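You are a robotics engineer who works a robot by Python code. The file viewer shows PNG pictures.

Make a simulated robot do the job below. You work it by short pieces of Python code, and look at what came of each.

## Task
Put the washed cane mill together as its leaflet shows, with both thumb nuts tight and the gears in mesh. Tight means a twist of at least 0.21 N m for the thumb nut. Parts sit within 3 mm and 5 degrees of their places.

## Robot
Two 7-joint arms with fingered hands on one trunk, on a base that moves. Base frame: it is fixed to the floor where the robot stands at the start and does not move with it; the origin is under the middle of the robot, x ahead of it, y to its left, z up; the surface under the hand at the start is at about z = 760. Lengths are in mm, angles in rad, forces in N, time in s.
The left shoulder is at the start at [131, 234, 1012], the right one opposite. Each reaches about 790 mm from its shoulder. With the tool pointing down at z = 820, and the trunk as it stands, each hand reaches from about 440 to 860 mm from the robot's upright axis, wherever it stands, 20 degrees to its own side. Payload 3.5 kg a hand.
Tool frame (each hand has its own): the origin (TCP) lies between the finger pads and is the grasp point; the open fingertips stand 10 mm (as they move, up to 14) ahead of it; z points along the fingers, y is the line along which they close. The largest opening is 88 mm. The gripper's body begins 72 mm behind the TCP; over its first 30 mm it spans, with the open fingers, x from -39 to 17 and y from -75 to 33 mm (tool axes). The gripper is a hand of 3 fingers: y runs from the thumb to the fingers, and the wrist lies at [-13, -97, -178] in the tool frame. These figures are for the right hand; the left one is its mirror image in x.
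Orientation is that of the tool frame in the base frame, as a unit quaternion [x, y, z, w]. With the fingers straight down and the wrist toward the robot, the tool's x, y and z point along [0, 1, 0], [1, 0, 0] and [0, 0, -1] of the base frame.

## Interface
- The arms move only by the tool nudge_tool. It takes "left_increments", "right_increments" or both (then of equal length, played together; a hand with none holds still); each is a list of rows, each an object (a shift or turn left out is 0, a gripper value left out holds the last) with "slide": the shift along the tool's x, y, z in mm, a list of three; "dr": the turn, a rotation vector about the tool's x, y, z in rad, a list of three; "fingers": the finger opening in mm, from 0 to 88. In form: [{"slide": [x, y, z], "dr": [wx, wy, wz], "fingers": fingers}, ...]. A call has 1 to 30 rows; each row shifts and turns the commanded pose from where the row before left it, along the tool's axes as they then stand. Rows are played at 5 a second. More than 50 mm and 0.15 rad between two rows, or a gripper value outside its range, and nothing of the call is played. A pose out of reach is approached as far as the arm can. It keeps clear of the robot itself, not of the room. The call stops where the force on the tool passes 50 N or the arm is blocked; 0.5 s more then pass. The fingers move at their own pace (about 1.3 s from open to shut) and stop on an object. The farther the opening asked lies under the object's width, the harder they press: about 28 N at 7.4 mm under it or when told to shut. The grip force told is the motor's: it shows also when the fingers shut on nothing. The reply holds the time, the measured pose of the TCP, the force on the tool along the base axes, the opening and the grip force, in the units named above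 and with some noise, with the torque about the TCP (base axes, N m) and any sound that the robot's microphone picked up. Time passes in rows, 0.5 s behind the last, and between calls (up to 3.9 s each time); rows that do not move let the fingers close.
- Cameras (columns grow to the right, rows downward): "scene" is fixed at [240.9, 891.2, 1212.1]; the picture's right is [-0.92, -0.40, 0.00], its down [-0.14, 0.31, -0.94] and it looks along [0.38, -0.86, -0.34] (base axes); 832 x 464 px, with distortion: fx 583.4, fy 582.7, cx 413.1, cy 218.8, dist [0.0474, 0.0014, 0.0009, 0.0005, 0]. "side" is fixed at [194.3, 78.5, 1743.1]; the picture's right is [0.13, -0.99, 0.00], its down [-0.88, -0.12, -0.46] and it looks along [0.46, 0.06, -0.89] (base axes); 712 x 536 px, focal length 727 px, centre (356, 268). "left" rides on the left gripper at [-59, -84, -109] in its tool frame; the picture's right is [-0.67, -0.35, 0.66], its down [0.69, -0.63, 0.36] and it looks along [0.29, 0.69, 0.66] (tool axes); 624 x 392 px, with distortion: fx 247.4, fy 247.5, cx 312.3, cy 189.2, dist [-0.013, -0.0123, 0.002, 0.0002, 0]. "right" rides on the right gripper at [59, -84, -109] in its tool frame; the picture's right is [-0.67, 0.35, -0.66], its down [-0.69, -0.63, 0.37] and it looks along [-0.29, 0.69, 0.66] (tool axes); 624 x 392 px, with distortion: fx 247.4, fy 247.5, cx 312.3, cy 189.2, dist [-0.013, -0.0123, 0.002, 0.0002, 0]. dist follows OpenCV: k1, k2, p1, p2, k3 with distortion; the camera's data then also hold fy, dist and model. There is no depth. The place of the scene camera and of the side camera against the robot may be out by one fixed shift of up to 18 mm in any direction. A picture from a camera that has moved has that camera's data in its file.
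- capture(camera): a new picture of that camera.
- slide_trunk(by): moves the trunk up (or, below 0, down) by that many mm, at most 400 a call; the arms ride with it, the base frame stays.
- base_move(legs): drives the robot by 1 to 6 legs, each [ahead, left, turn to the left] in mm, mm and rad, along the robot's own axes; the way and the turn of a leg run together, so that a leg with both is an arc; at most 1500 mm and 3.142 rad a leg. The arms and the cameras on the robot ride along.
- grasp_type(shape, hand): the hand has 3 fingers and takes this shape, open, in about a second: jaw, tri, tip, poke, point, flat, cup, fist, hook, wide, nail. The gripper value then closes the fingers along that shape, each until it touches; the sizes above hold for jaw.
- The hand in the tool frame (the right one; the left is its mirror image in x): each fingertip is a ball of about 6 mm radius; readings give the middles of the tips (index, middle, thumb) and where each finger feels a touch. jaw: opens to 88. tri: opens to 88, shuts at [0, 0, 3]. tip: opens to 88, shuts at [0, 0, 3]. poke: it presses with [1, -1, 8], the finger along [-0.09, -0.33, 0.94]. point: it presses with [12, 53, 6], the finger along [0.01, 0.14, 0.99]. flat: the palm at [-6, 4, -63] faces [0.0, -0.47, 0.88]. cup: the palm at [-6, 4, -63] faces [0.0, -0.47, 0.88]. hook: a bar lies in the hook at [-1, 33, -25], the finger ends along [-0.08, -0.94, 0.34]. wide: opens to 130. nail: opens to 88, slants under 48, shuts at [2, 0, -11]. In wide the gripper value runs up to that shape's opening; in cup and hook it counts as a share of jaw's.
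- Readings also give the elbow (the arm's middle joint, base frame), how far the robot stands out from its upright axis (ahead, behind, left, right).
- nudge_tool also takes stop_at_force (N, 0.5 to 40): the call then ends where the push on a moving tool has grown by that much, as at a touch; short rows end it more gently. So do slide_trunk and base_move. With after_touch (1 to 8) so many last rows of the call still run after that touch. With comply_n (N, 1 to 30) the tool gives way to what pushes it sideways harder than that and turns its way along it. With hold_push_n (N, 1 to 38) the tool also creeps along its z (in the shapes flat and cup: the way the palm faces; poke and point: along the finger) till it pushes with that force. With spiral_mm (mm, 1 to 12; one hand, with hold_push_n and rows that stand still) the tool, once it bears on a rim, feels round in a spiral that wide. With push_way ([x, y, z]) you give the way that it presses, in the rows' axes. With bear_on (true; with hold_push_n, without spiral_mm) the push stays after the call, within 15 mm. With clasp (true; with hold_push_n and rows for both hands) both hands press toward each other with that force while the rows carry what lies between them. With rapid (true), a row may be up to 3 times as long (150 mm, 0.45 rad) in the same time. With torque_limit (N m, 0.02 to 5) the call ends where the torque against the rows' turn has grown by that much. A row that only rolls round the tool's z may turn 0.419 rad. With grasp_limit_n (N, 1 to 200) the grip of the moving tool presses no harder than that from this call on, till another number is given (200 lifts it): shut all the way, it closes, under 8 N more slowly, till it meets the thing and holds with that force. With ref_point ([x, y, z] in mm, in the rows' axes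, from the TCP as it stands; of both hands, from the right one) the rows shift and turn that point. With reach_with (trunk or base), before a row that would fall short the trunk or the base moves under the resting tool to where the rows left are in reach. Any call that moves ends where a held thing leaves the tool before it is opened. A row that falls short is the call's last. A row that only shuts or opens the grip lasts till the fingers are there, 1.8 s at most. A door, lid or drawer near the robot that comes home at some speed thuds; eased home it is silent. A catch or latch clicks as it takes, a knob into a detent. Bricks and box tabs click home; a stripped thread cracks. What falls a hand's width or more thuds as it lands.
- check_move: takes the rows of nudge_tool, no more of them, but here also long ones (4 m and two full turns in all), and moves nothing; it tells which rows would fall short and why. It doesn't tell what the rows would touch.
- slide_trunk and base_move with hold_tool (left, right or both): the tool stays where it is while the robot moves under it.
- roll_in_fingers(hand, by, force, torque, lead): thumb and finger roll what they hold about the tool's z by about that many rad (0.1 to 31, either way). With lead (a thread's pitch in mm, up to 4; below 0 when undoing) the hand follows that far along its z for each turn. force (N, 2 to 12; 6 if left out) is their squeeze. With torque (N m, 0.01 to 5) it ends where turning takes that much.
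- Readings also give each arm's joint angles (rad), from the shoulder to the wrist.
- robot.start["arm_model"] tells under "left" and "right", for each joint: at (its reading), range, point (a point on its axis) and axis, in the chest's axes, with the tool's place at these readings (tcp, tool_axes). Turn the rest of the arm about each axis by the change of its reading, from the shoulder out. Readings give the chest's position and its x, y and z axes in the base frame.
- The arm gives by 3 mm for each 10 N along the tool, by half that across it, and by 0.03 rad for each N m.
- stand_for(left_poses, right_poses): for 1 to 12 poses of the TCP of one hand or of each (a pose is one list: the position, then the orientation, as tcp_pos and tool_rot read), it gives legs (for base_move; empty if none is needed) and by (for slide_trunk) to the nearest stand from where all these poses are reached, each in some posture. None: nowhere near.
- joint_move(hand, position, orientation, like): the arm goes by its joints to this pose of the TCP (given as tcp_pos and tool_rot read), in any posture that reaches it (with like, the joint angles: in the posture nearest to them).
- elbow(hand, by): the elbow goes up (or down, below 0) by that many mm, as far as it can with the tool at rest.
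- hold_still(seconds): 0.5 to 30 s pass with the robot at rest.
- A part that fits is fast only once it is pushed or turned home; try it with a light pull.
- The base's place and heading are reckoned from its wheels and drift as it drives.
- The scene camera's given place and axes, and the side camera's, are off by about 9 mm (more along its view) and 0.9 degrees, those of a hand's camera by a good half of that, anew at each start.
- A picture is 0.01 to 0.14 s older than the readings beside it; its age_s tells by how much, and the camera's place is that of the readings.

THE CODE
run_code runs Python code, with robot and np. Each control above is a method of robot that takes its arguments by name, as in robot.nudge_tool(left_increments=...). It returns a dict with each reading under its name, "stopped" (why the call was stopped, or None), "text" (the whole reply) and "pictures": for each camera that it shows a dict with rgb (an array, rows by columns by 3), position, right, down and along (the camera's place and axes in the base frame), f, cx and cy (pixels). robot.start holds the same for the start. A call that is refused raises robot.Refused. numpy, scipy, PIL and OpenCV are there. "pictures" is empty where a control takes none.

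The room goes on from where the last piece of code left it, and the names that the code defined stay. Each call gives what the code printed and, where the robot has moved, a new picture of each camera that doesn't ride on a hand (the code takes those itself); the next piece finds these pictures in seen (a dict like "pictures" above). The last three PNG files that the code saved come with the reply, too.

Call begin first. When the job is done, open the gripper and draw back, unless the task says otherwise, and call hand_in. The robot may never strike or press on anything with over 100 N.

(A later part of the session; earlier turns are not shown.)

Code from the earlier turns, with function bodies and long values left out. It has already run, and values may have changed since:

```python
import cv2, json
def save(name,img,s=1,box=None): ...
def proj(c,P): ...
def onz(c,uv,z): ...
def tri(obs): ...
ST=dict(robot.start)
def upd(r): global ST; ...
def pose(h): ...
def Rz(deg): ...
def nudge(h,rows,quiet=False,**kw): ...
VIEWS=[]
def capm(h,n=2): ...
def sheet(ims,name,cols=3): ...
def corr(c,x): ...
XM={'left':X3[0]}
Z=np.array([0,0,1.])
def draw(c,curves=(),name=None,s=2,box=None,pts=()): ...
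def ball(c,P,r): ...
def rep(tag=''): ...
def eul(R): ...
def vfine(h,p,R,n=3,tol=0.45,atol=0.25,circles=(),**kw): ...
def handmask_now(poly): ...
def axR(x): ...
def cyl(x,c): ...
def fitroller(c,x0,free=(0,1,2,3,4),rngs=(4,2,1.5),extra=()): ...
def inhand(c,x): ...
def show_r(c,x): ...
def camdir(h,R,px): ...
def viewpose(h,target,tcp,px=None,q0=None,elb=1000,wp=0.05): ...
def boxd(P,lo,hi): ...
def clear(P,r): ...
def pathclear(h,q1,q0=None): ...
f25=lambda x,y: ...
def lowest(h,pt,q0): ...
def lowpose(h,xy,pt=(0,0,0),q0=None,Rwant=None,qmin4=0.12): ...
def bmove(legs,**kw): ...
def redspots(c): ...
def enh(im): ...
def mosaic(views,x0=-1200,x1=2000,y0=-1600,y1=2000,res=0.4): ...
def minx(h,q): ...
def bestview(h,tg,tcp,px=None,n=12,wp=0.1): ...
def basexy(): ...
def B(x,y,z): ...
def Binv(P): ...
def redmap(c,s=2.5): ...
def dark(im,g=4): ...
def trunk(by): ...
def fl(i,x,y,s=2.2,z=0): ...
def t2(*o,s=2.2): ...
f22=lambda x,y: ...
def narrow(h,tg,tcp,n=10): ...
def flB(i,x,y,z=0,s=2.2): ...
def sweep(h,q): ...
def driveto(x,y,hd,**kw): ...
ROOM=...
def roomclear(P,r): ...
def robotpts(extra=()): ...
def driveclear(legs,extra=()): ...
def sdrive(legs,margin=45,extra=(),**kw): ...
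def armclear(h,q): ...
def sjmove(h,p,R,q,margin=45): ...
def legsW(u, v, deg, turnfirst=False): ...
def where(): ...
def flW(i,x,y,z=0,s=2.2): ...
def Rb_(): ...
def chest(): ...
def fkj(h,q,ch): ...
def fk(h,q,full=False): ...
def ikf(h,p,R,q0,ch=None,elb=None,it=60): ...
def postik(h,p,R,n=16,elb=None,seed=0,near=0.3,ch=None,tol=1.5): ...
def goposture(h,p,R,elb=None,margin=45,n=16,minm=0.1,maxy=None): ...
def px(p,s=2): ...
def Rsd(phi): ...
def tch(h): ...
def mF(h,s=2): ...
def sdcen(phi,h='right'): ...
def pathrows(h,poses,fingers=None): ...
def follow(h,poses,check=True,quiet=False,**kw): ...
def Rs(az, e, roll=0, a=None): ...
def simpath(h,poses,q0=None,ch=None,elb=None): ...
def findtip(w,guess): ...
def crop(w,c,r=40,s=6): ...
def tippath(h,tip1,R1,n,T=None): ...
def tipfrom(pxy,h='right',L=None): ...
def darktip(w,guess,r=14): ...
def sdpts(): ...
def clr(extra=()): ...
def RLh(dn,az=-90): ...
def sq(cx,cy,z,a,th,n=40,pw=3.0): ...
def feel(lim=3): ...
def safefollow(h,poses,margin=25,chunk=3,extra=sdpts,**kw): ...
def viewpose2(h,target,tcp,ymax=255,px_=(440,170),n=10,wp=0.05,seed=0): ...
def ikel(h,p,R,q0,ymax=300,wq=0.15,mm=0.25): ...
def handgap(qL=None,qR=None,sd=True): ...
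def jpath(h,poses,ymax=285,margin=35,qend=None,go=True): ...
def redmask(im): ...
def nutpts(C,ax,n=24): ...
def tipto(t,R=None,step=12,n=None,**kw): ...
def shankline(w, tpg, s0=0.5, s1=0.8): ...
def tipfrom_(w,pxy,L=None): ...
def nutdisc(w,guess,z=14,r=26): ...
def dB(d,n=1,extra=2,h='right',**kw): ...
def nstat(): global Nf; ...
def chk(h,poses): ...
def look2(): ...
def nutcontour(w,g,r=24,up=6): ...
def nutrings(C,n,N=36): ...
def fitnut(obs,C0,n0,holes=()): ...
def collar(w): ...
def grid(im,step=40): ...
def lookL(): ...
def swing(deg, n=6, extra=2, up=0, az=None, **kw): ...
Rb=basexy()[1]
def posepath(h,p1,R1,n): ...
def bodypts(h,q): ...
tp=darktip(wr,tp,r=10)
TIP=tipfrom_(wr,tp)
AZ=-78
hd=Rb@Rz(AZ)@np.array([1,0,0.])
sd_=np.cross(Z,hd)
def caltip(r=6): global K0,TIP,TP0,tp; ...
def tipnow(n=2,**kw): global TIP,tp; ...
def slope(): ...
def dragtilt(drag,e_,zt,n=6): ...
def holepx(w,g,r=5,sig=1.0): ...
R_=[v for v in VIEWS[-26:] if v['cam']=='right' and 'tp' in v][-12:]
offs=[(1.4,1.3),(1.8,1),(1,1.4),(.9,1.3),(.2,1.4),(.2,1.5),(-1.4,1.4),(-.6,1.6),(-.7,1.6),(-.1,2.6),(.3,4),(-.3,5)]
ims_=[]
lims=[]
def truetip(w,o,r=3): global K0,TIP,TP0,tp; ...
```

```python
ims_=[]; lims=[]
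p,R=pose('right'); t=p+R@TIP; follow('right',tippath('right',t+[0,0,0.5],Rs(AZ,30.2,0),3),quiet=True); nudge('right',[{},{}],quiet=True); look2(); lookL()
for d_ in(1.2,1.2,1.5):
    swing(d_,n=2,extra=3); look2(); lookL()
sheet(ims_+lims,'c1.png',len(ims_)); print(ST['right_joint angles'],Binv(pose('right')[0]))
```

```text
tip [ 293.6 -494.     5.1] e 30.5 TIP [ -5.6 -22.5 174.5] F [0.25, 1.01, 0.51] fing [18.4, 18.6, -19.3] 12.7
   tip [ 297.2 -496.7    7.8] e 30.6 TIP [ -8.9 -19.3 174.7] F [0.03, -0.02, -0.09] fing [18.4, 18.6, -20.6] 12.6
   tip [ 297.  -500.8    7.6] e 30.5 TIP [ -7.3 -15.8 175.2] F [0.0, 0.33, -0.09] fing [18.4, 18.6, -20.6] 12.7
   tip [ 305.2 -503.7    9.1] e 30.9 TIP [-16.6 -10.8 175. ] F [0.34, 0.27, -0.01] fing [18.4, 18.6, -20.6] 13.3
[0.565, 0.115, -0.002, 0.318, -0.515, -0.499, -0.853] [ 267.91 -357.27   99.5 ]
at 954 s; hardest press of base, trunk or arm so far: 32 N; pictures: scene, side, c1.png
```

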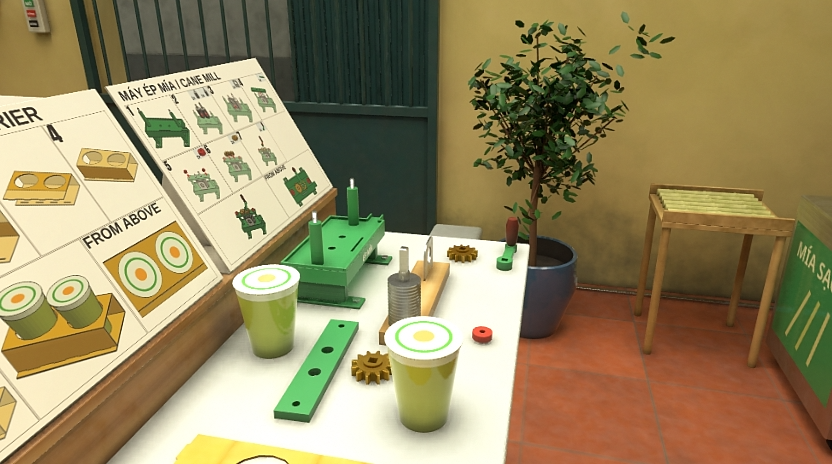

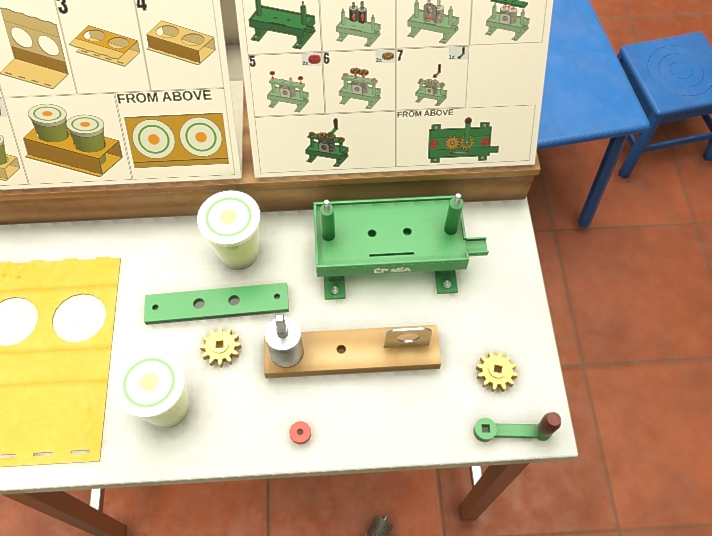

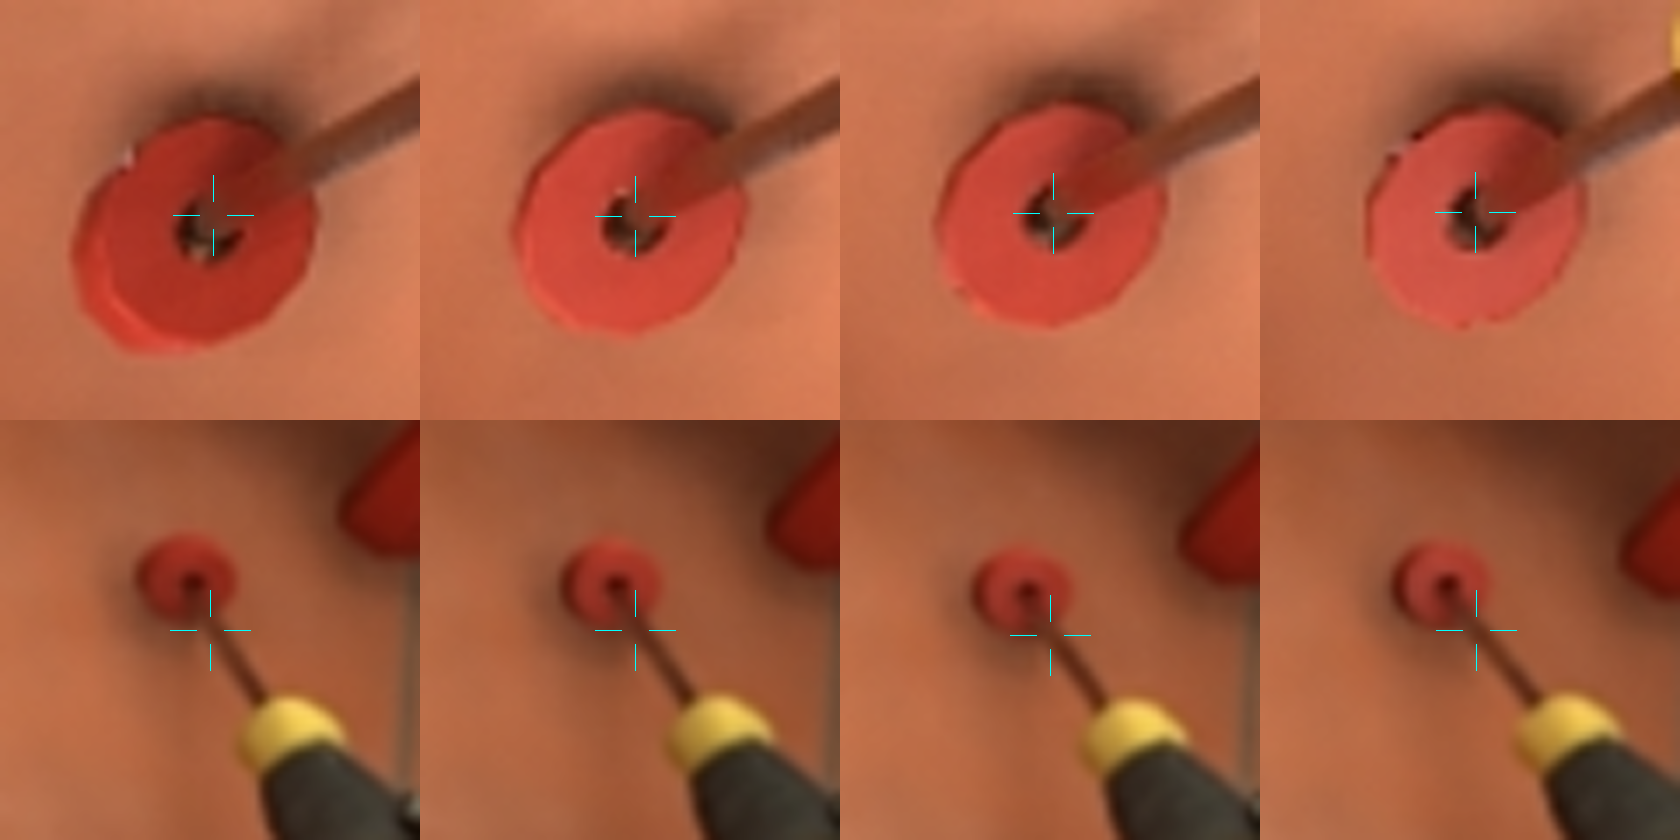

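```python
ims_=[]; lims=[]
for d_ in(1.0,1.0,1.2):
    swing(d_,n=1,extra=2,up=1.0); look2(); lookL()
sheet(ims_+lims,'c1.png',len(ims_)); print(ST['right_joint angles'],Binv(pose('right')[0]))
```

```text
tip [ 308.9 -507.8   15.5] e 29.8 TIP [-19.  -10.5 174.7] F [-0.08, -0.18, -0.04] fing [18.4, 18.6, -20.6] 12.5
   tip [ 309.3 -512.7   21.3] e 28.2 TIP [-17.7 -12.9 174.7] F [0.15, 0.18, -0.06] fing [18.4, 18.6, -20.6] 12.5
   tip [ 311.1 -517.6   27.2] e 27.3 TIP [-17.8 -11.5 174.8] F [-0.16, -0.17, -0.38] fing [18.4, 18.6, -20.6] 12.6
[0.515, 0.112, 0.0, 0.424, -0.56, -0.581, -0.792] [ 270.56 -366.42  107.9 ]
at 957 s; hardest press of base, trunk or arm so far: 32 N; pictures: scene, side, c1.png
```

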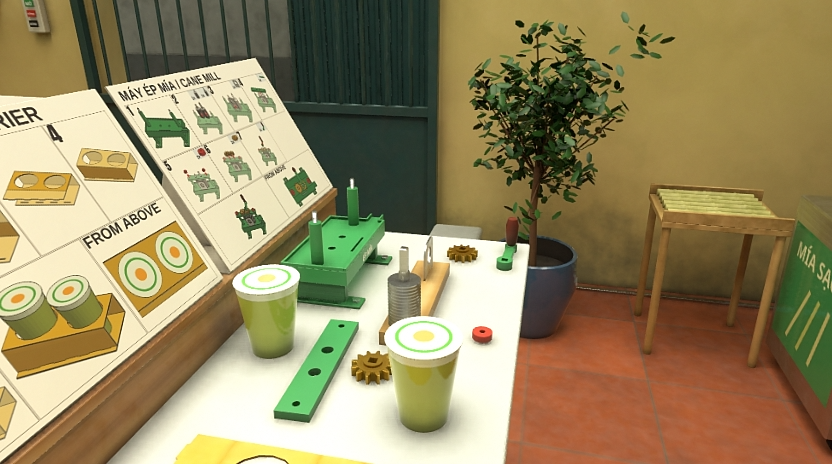

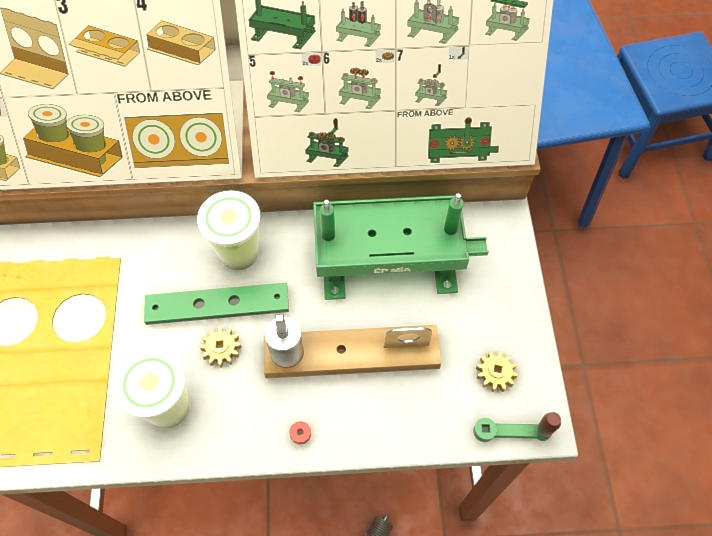

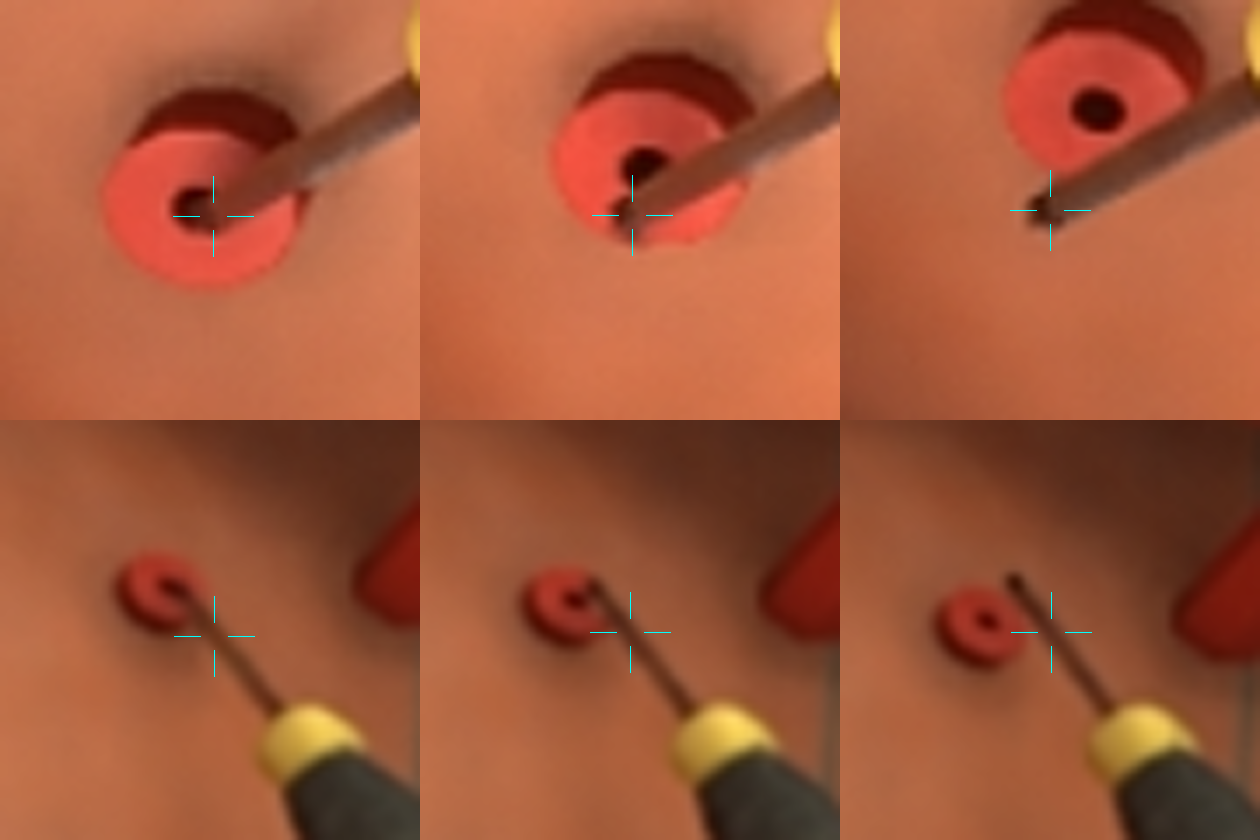

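```python
w=caltip(r=5); Nf=onz(corr(w,XM['right']),tp+[(1099-1050)/7,(110-210)/7],11.5); print(Binv(Nf),TIP)
AZ=-88; hd=Rb@Rz(AZ)@np.array([1,0,0.]); sd_=np.cross(Z,hd)
q_=jpath('right',tippath('right',Nf+sd_*22+[0,0,22],Rs(AZ,57,0),2),ymax=280,qend=[0.3,0.13,0.25,1.1,0.6,-1.1,-1.5])
def enter(depth=6.5):
    global Nf
    w=caltip(r=9); Nf,rr=nutdisc(w,Nf,z=11.5); tipto(Nf+[0,0,5],step=6); nudge('right',[{},{}],quiet=True)
    for k in range(2):
        w,t=tipnow(); Nf,rr=nutdisc(w,Nf,z=11.5); er=Rb.T@(Nf+[0,0,2.5]-hd*1.5-t); print(er.round(1),rr); dB(er,n=2)
    look2(); dB(Rb.T@(hd*2)+[0,0,-depth-2],n=4,extra=3,stop_at_force=3); return look2()
ims_=[]; enter()
for k in range(2):
    dB(Rb.T@(-hd*14),n=4,extra=3); w,t=look2()
sheet(ims_,'c1.png',4); print(clr(),Binv(ST['right_elbow']))
```

```text
[ 307.42 -513.21   11.5 ] [-16.88 -11.99 174.86]
  wp 0 [ 0.36  0.14  0.24  0.94  0.27 -0.93 -1.52] 0.0 [ 140. -280.  564.] 90 bench gap 250
  wp 1 [ 0.5   0.12  0.71  0.98  0.56 -1.34 -1.84] 0.0 [ 178. -280.  563.] 90 bench gap 287
right t 959.6 B [ 325. -415.  180.] elbow [ 171. -281.  562.] q [0.464, 0.136, 0.66, 1.011, 0.613, -1.349, -1.819] w 25.2 gf 12.7
tip [ 306.8 -513.3   17.7] elbow [ 172. -288.  561.] (81, 'bench') F [0.4, 0.4, 0.3] w/gf 24.6 13.2 
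[-2.5  3.7 -3.9] 14.1
[-0.1 -0.1  0.6] 14.0
   tip [ 308.5 -508.8   13. ] e 58.7 TIP [-12.2  -6.8 175.5] F [0.11, -0.05, 0.7] fing [18.1, 18.6, -20.2] 12.3
   tip [ 307.6 -514.     8.3] e 56.9 TIP [-12.  -12.4 175.2] F [0.97, 0.3, 0.5] fing [18.1, 18.6, -20.0] 12.4
   tip [ 305.5 -500.6    7.7] e 57.0 TIP [-11.7 -12.  175.3] F [-0.33, 0.23, -0.05] fing [17.4, 18.7, -19.6] 12.6
   tip [ 305.9 -484.9    6.2] e 57.2 TIP [ -9.4 -11.  175.5] F [-0.56, 0.34, 0.21] fing [17.4, 19.0, -20.0] 12.8
(50, 'scooter') [ 167.42 -278.33  562.1 ]
at 968 s; hardest press of base, trunk or arm so far: 32 N; pictures: scene, side, c1.png
```

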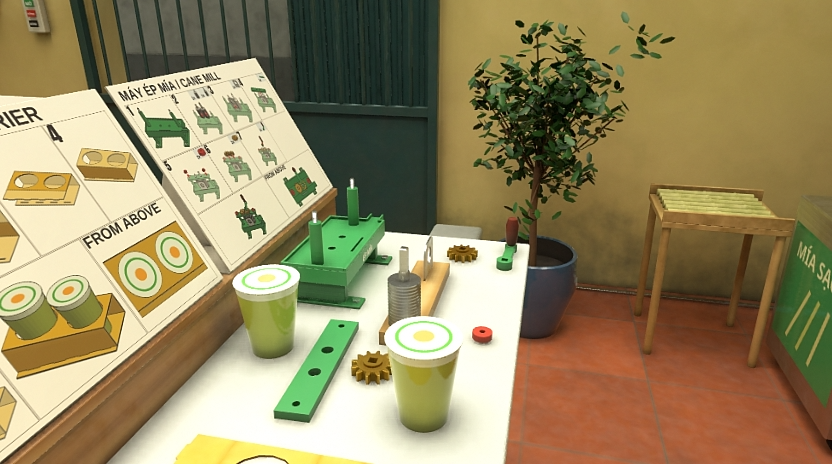

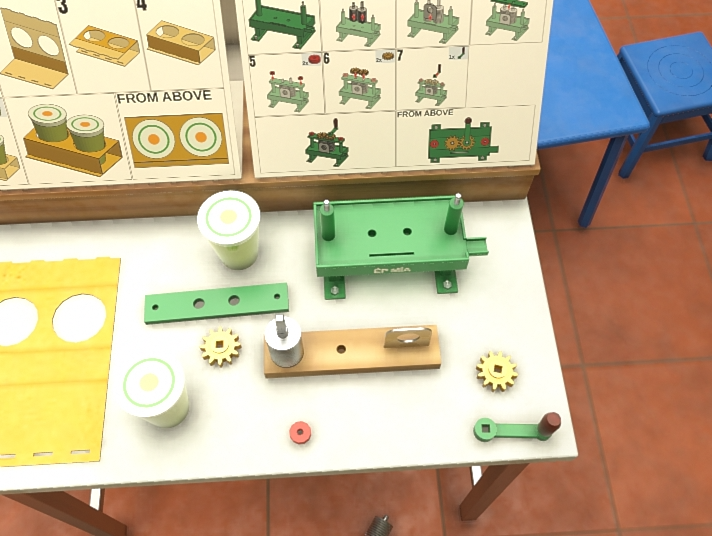

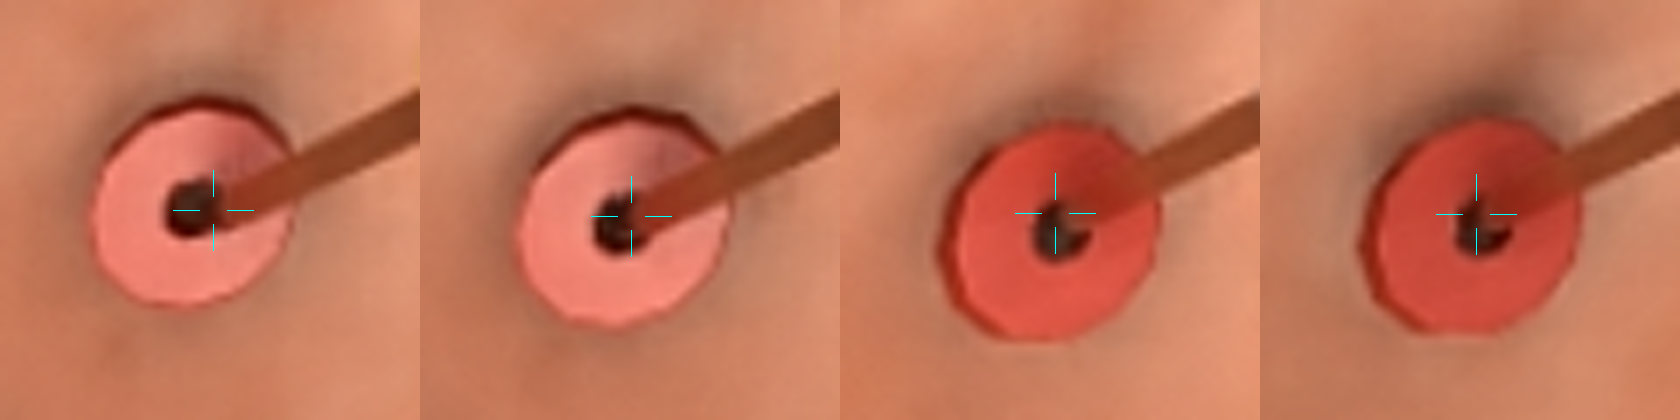

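```python
import inspect
r=upd(robot.hold_still(seconds=0.5)); print(r['text'])
wr=capm('right',3); wl=capm('left',3)
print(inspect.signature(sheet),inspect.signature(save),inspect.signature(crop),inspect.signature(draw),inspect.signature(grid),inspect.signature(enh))
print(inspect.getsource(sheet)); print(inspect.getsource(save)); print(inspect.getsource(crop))
```

```text
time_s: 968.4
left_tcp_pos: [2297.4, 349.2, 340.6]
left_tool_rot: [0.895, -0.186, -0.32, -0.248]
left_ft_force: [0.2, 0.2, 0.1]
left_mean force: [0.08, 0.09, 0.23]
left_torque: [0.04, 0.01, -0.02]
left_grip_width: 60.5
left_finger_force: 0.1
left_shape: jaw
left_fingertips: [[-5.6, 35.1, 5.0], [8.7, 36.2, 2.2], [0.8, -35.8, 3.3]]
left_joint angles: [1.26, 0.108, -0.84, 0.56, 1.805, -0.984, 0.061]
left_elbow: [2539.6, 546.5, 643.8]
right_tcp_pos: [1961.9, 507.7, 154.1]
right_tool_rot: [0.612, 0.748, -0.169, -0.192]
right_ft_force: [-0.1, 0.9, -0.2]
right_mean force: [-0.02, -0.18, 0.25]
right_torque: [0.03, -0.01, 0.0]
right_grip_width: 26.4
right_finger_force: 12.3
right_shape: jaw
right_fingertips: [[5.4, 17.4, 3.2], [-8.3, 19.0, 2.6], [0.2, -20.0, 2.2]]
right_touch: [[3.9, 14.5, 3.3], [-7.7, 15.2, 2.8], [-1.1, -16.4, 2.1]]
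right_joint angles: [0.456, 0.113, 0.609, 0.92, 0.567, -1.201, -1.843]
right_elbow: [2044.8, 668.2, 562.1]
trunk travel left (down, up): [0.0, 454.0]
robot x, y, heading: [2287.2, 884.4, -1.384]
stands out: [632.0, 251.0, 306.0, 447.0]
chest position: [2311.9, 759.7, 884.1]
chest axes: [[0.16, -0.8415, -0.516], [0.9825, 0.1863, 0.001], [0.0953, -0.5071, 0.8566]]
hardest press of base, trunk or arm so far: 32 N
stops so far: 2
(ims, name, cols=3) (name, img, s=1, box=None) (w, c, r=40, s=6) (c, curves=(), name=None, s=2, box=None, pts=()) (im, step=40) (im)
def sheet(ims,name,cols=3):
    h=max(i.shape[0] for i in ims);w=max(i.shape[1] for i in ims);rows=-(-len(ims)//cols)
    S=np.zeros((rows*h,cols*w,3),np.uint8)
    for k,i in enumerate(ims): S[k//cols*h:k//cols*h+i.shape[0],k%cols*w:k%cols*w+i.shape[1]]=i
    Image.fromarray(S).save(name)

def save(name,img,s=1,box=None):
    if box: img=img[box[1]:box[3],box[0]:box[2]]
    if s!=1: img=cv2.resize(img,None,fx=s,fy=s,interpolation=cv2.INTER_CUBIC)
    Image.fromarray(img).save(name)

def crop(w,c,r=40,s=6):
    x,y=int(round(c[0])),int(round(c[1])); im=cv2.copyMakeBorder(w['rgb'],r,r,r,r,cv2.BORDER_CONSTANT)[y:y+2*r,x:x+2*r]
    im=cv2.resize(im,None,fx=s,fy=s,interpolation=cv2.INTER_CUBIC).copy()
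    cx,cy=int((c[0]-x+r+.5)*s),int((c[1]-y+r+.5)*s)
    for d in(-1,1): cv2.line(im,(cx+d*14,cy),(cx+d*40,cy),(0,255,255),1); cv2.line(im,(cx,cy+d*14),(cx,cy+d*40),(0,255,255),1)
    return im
at 968 s; hardest press of base, trunk or arm so far: 32 N; pictures: scene, side
```

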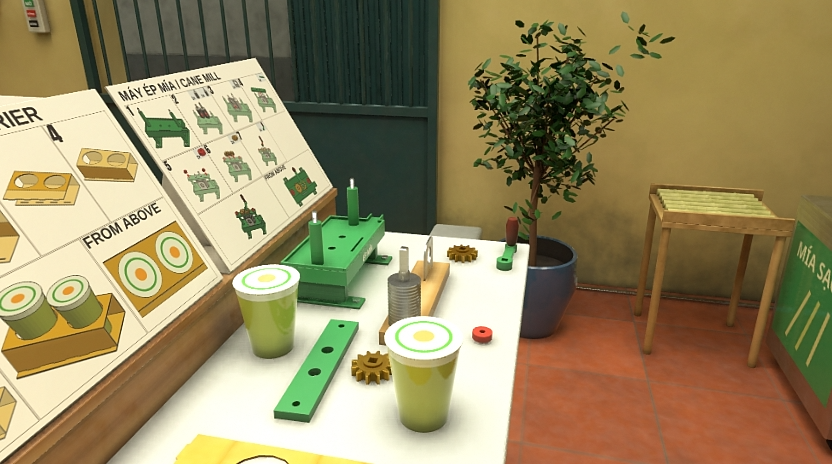

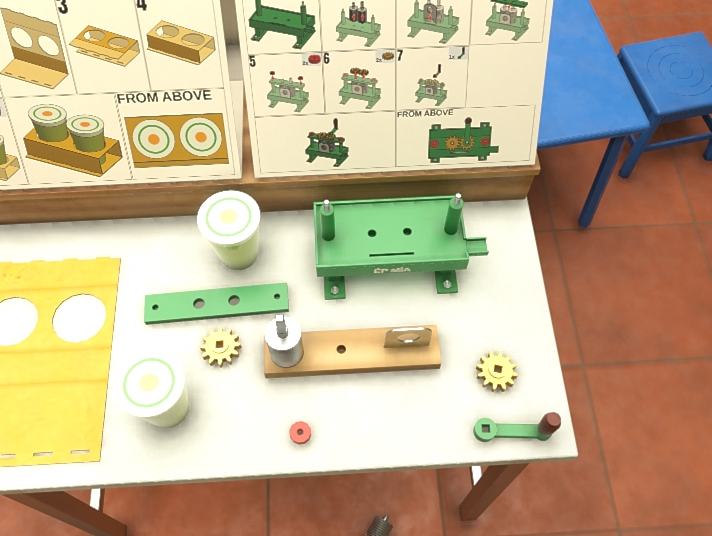

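```python
save('a.png',wr['rgb'],2); save('b.png',wl['rgb'],2)
ims_=[];lims=[]
look2(); lookL(); sheet(ims_+lims,'c.png',2)
print(AZ, hd, Binv(pose('right')[0]), Binv(Nf))
print(ROOM)
```

```text
tip [ 305.9 -485.     6.2] e 57.2 TIP [ -8.9 -10.9 175.5] F [-0.02, -0.18, 0.25] fing [17.4, 19.0, -20.0] 12.3
-88 [-0.98 -0.22  0.  ] [ 309.73 -389.6   154.1 ] [ 306.12 -510.86   11.5 ]
{'table': ((-330, -235, 690), (330, 720, 765)), 'legFR': ((-298, -205, 0), (-255, -160, 700)), 'legFL': ((-298, 610, 0), (-255, 690, 700)), 'leaflets': ((60, -235, 765), (330, 720, 1125)), 'door1': ((-160, 1455, 0), (-90, 2300, 2100)), 'door2': ((1690, 1490, 0), (1770, 2300, 2100)), 'bench': ((300, 330, 660), (1245, 805, 740)), 'benchstuff': ((300, 170, 700), (1245, 480, 1130)), 'benchlegFR': ((1172, 346, 0), (1209, 385, 700)), 'benchlegFL': ((1140, 730, 0), (1200, 790, 700)), 'benchlegNL': ((340, 715, 0), (400, 775, 700)), 'stool1': ((820, -45, 0), (1110, 275, 265)), 'stool2': ((1210, -430, 0), (1505, -138, 265)), 'bluetable': ((480, -600, 0), (1090, -95, 470)), 'scooter': ((2025, -700, 0), (2500, 1000, 870)), 'stand': ((2000, 280, 0), (2100, 380, 250)), 'grill': ((2250, 1050, 0), (2600, 1450, 620)), 'counter': ((-1700, -470, 0), (-1200, 1220, 870)), 'cart': ((-1700, -1400, 0), (-1160, -680, 1400)), 'canerack': ((-1130, -1650, 0), (-720, -1080, 650)), 'pot': ((-520, -1500, 0), (-80, -1080, 450)), 'cooler': ((-1700, 1230, 0), (-1260, 1800, 450)), 'handlebar': ((1850, -450, 800), (2500, -100, 1350)), 'pump': ((1760, -800, 0), (1920, -660, 900)), 'benchitems': ((480, 380, 700), (1245, 620, 915)), 'stretcher': ((1175, 380, 170), (1208, 740, 260))}
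at 968 s; hardest press of base, trunk or arm so far: 32 N; pictures: a.png, b.png, c.png
```

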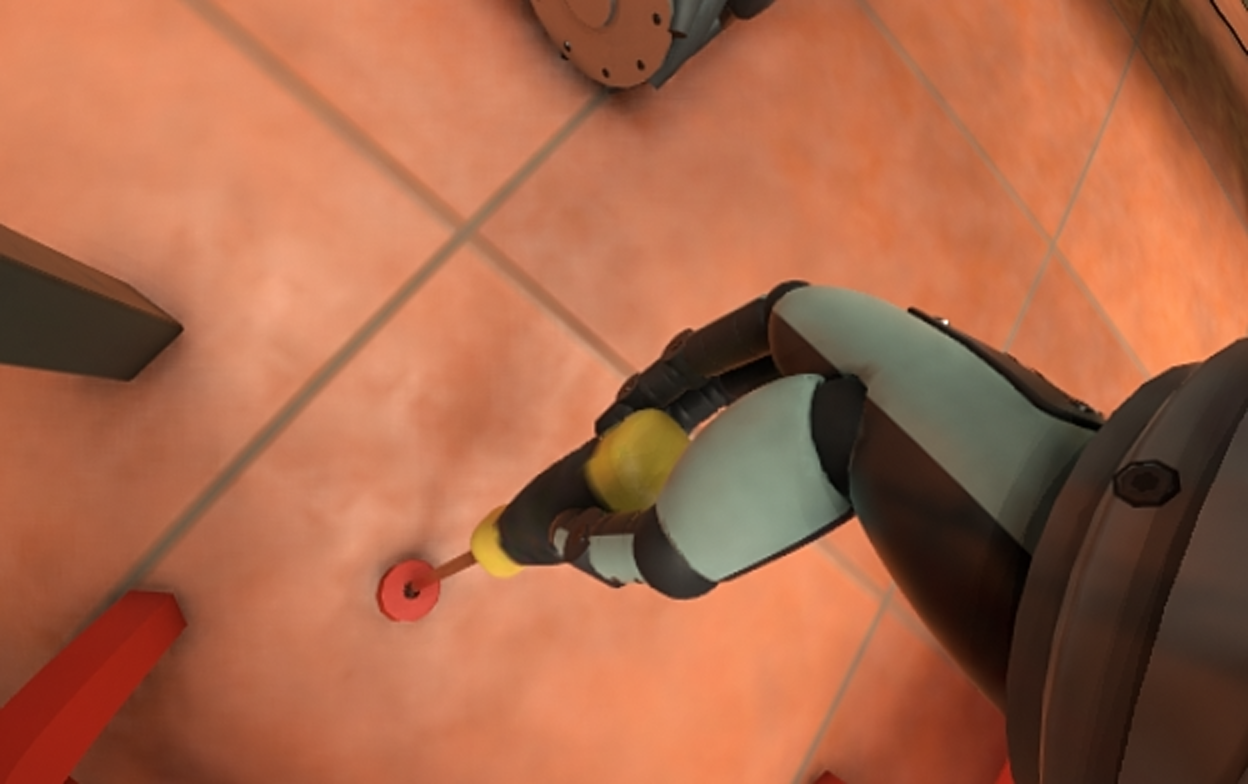

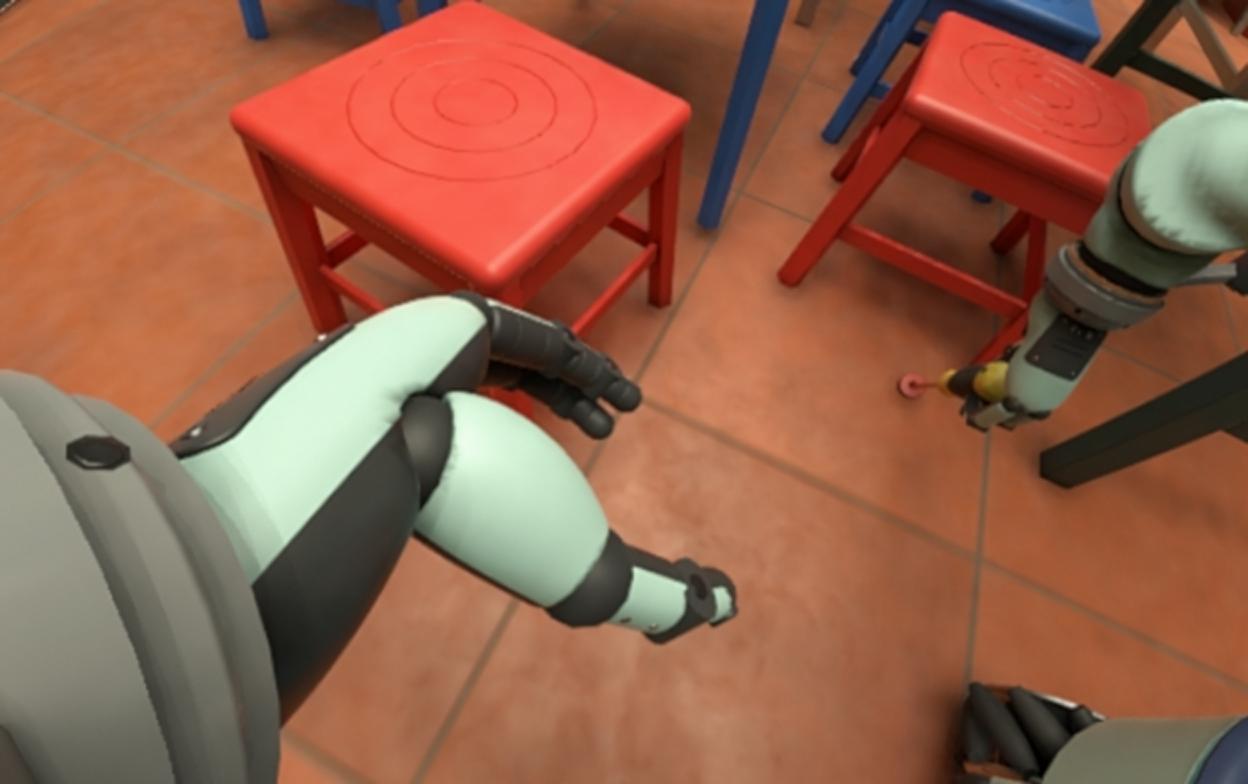

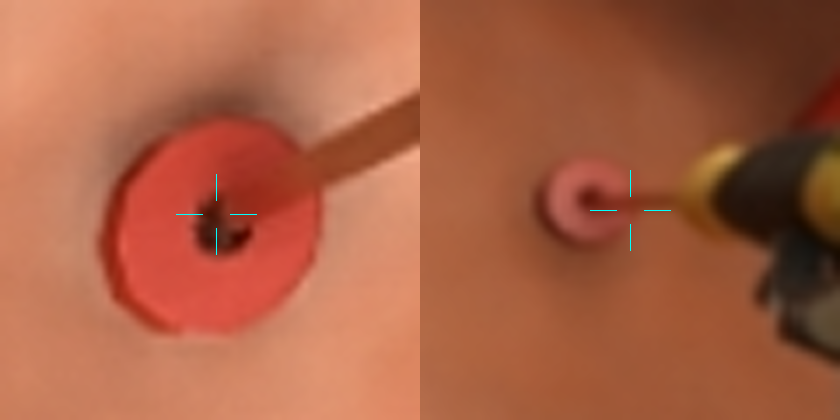

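```python
ims_=[];lims=[]
Rb=basexy()[1]
for tg in [(301,-463,6),(296,-441,6),(291,-420,6)]:
    r=tipto(B(*tg),step=5,stop_at_force=3)
    nudge('right',[{},{}],quiet=True); look2()
    if r is None or r['stopped']: break
wl=lookL(); sheet(ims_+lims,'c.png',2); save('a.png',capm('right',2)['rgb'],2)
print(clr(), driveclear([[-170,0,0]]))
```

```text
tip [ 299.3 -462.1    8.9] elbow [ 156. -260.  559.] (104, 'bench') F [-0.2, 0.5, -0.5] w/gf 26.4 12.4 
   tip [ 302.  -461.1    7.9] e 57.6 TIP [-12.1  -9.7 175.4] F [0.19, 0.38, -0.06] fing [17.4, 19.0, -20.0] 13.3
tip [ 295.9 -442.8    4.8] elbow [ 149. -244.  559.] (114, 'bench') F [-0.6, -0.7, 0.5] w/gf 26.1 12.5 
   tip [ 297.4 -441.4    3.9] e 58.1 TIP [-13.6  -8.4 175.3] F [-0.28, 0.06, -0.11] fing [17.4, 19.0, -20.2] 12.9
tip [ 291.  -420.6    4.9] elbow [ 134. -237.  562.] (118, 'bench') F [-0.2, 0.4, 0.4] w/gf 25.9 12.4 
   tip [ 292.1 -420.2    4.6] e 58.4 TIP [-14.5  -7.7 175.3] F [0.1, -0.03, 0.02] fing [17.4, 19.0, -20.2] 12.6
(50, 'scooter') (51, 'scooter', 0, array([163., 236., 886.]))
at 974 s; hardest press of base, trunk or arm so far: 32 N; pictures: scene, side, c.png, a.png
```

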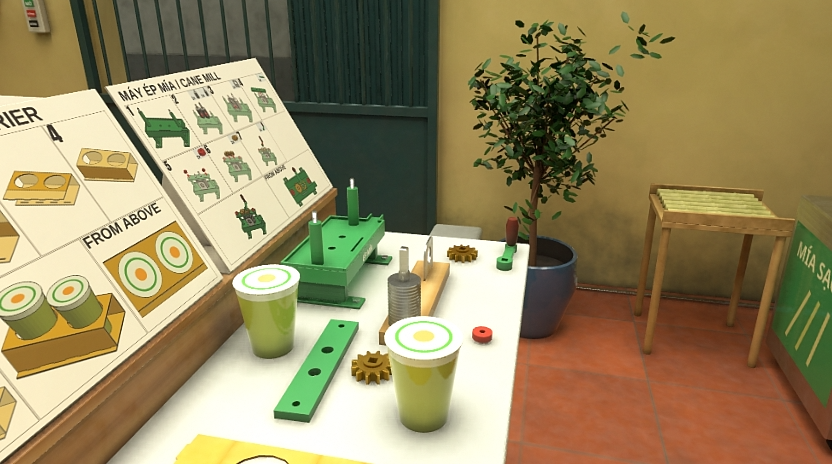

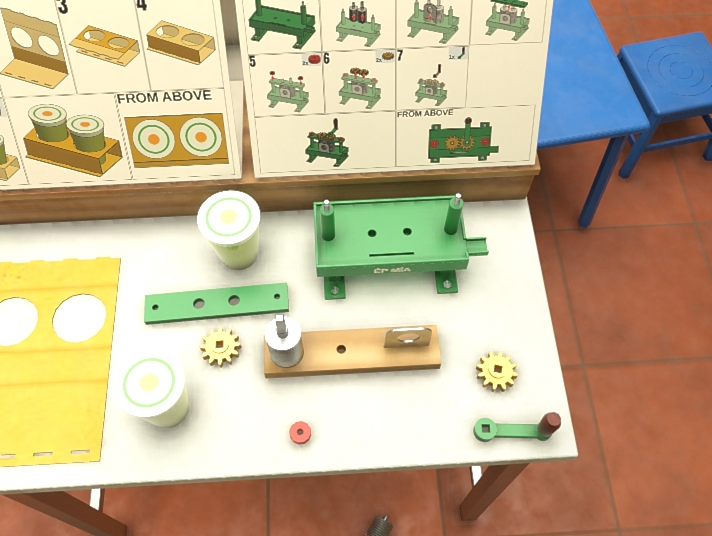

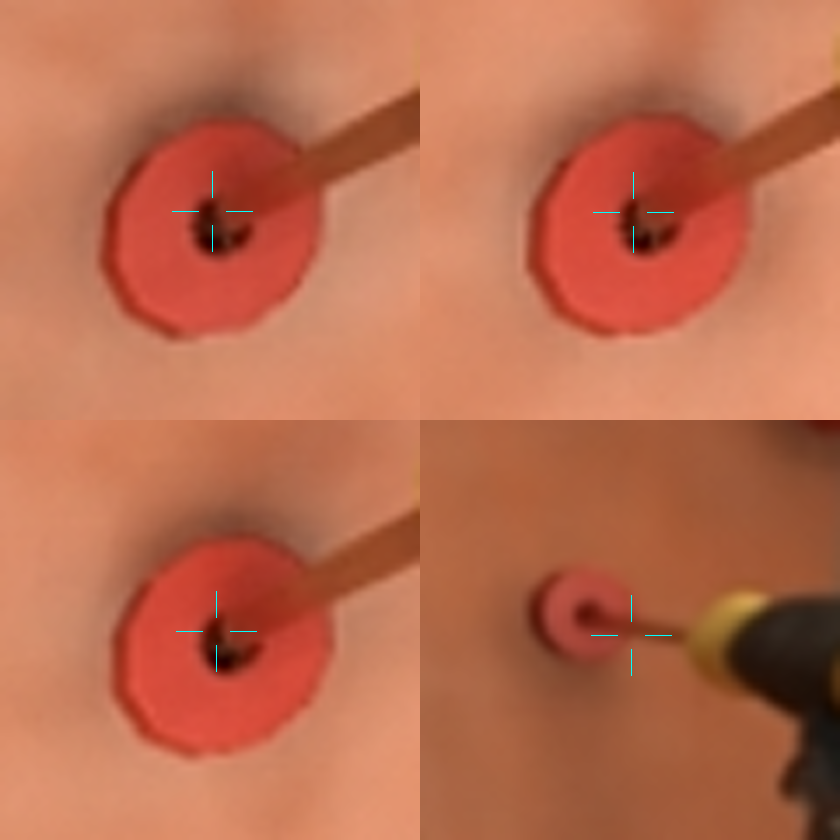

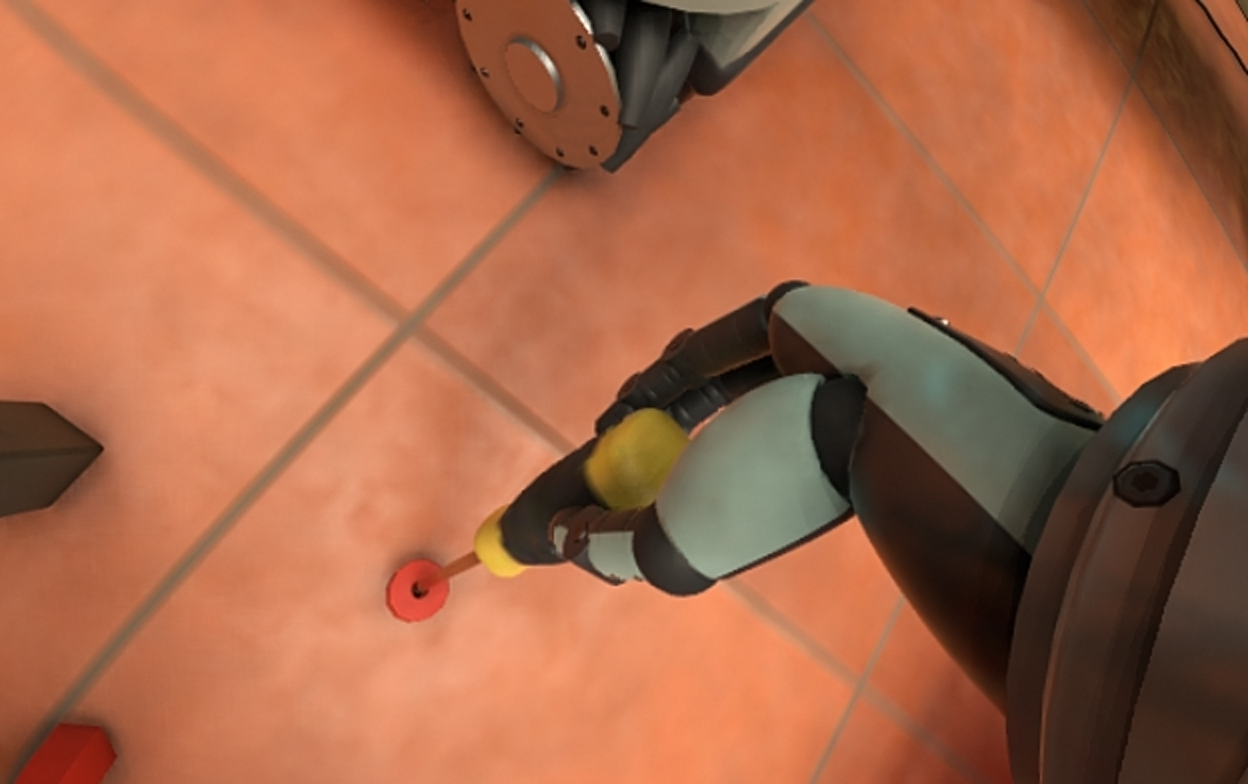

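```python
ims_=[];lims=[]
p,R=pose('right'); t=p+R@TIP
tipto(t+[0,0,1],Rs(AZ,68,0),n=6,stop_at_force=3); nudge('right',[{},{}],quiet=True); look2()
p,R=pose('right'); a=R@TIP/np.linalg.norm(TIP); t=p+R@TIP
tipto(t-a*18,step=3); tipto(t-a*18+[0,0,20],step=8); nudge('right',[{},{}],quiet=True); w,t2_=look2()
Nf,rr=nutdisc(w,np.r_[t[:2],11.5],z=11.5); print(Binv(Nf),rr)
lookL(); sheet(ims_+lims,'c.png',2); save('a.png',w['rgb'],2)
```

```text
tip [ 291.9 -419.1    5.6] elbow [ 129. -291.  569.] (78, 'bench') F [-0.5, -0.2, -1.0] w/gf 25.9 12.5 
   tip [ 293.1 -418.9    5.5] e 68.4 TIP [-15.7  -7.4 175.2] F [-0.23, 0.15, 0.08] fing [17.4, 19.0, -19.9] 12.5
tip [ 293.  -411.1   23.2] elbow [ 113. -308.  574.] (64, 'bench') F [0.4, -0.1, -0.4] w/gf 25.4 13.1 
tip [ 293.9 -411.2   43.8] elbow [  94. -312.  576.] (62, 'bench') F [0.1, -0.2, -0.6] w/gf 25.4 12.3 
   tip [ 291.8 -411.2   43.5] e 68.6 TIP [-13.5  -7.1 175.4] F [0.39, -0.1, 0.0] fing [17.4, 18.8, -18.6] 12.4
[ 294.07 -423.     11.5 ] 14.2
at 980 s; hardest press of base, trunk or arm so far: 32 N; pictures: scene, side, c.png, a.png
```

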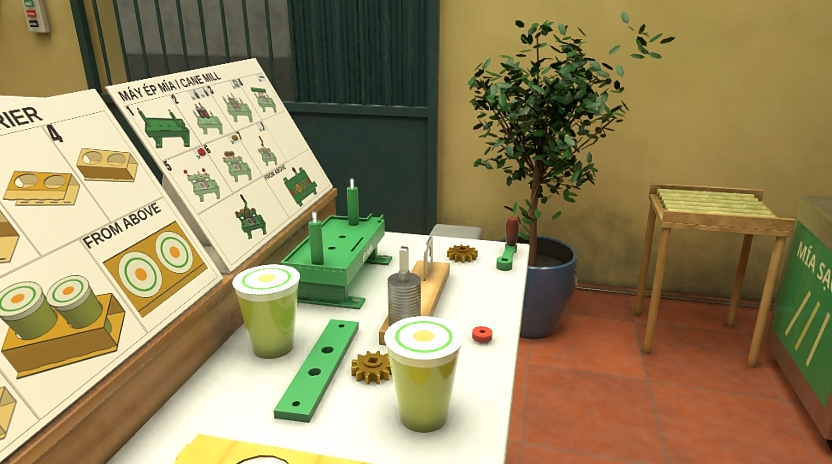

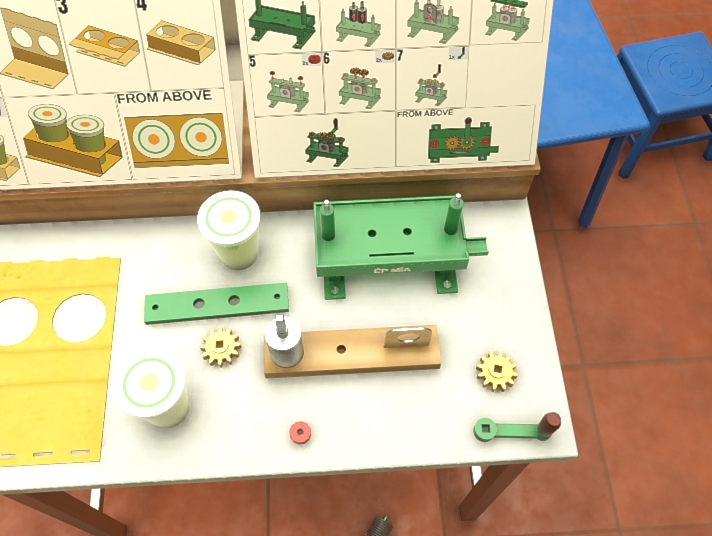

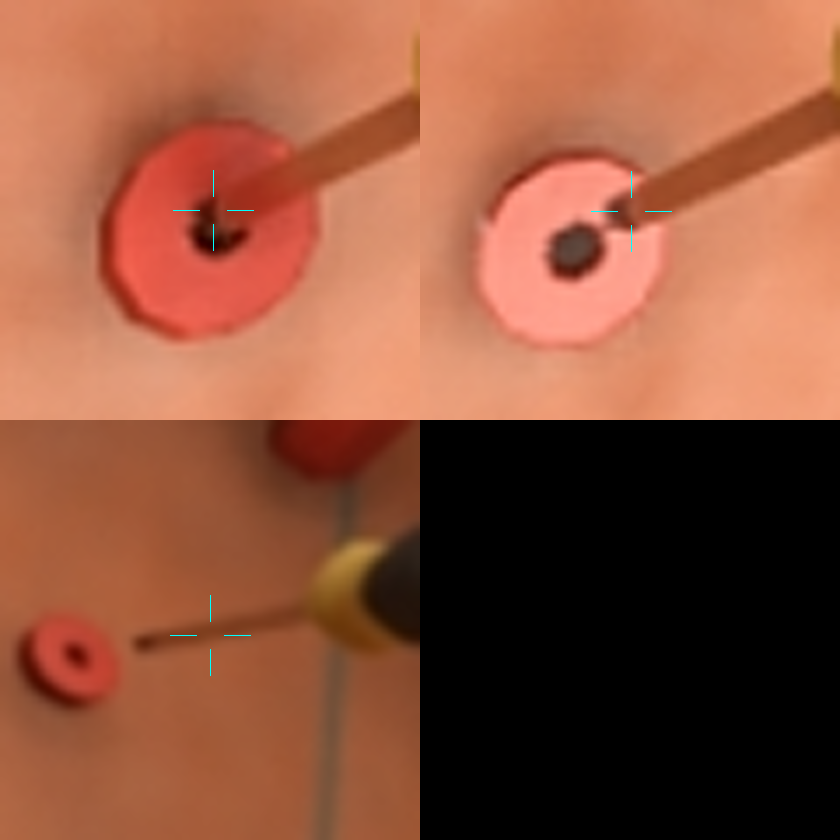

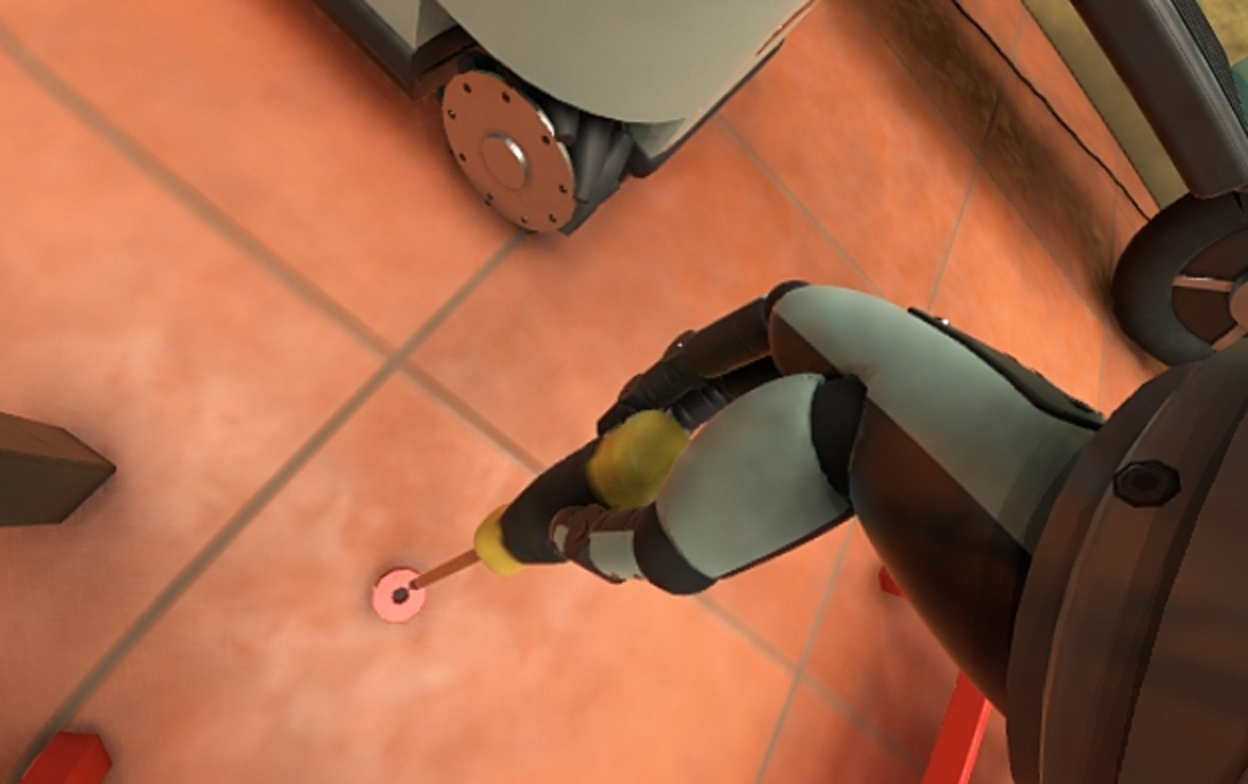

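```python
ims_=[];lims=[]
p,R=pose('right'); t=p+R@TIP
AZ=-25
ps=tippath('right',B(440,-400,45),Rs(AZ,56,0),3)
print(chk('right',ps))
qs=jpath('right',ps,ymax=275,go=False)
```

```text
ok
  wp 0 [ 0.28  0.11  0.32  1.3   0.77 -1.5  -1.86] 0.0 [ 112. -275.  567.] 62 bench gap 248
  wp 1 [ 0.3   0.12  0.26  1.27  0.63 -1.43 -2.14] 0.0 [ 119. -275.  566.] 93 bench gap 235
  wp 2 [ 0.33  0.12  0.26  1.21  0.49 -1.34 -2.49] 0.0 [ 129. -275.  564.] 93 bench gap 229
at 980 s; hardest press of base, trunk or arm so far: 32 N; pictures: scene, side
```

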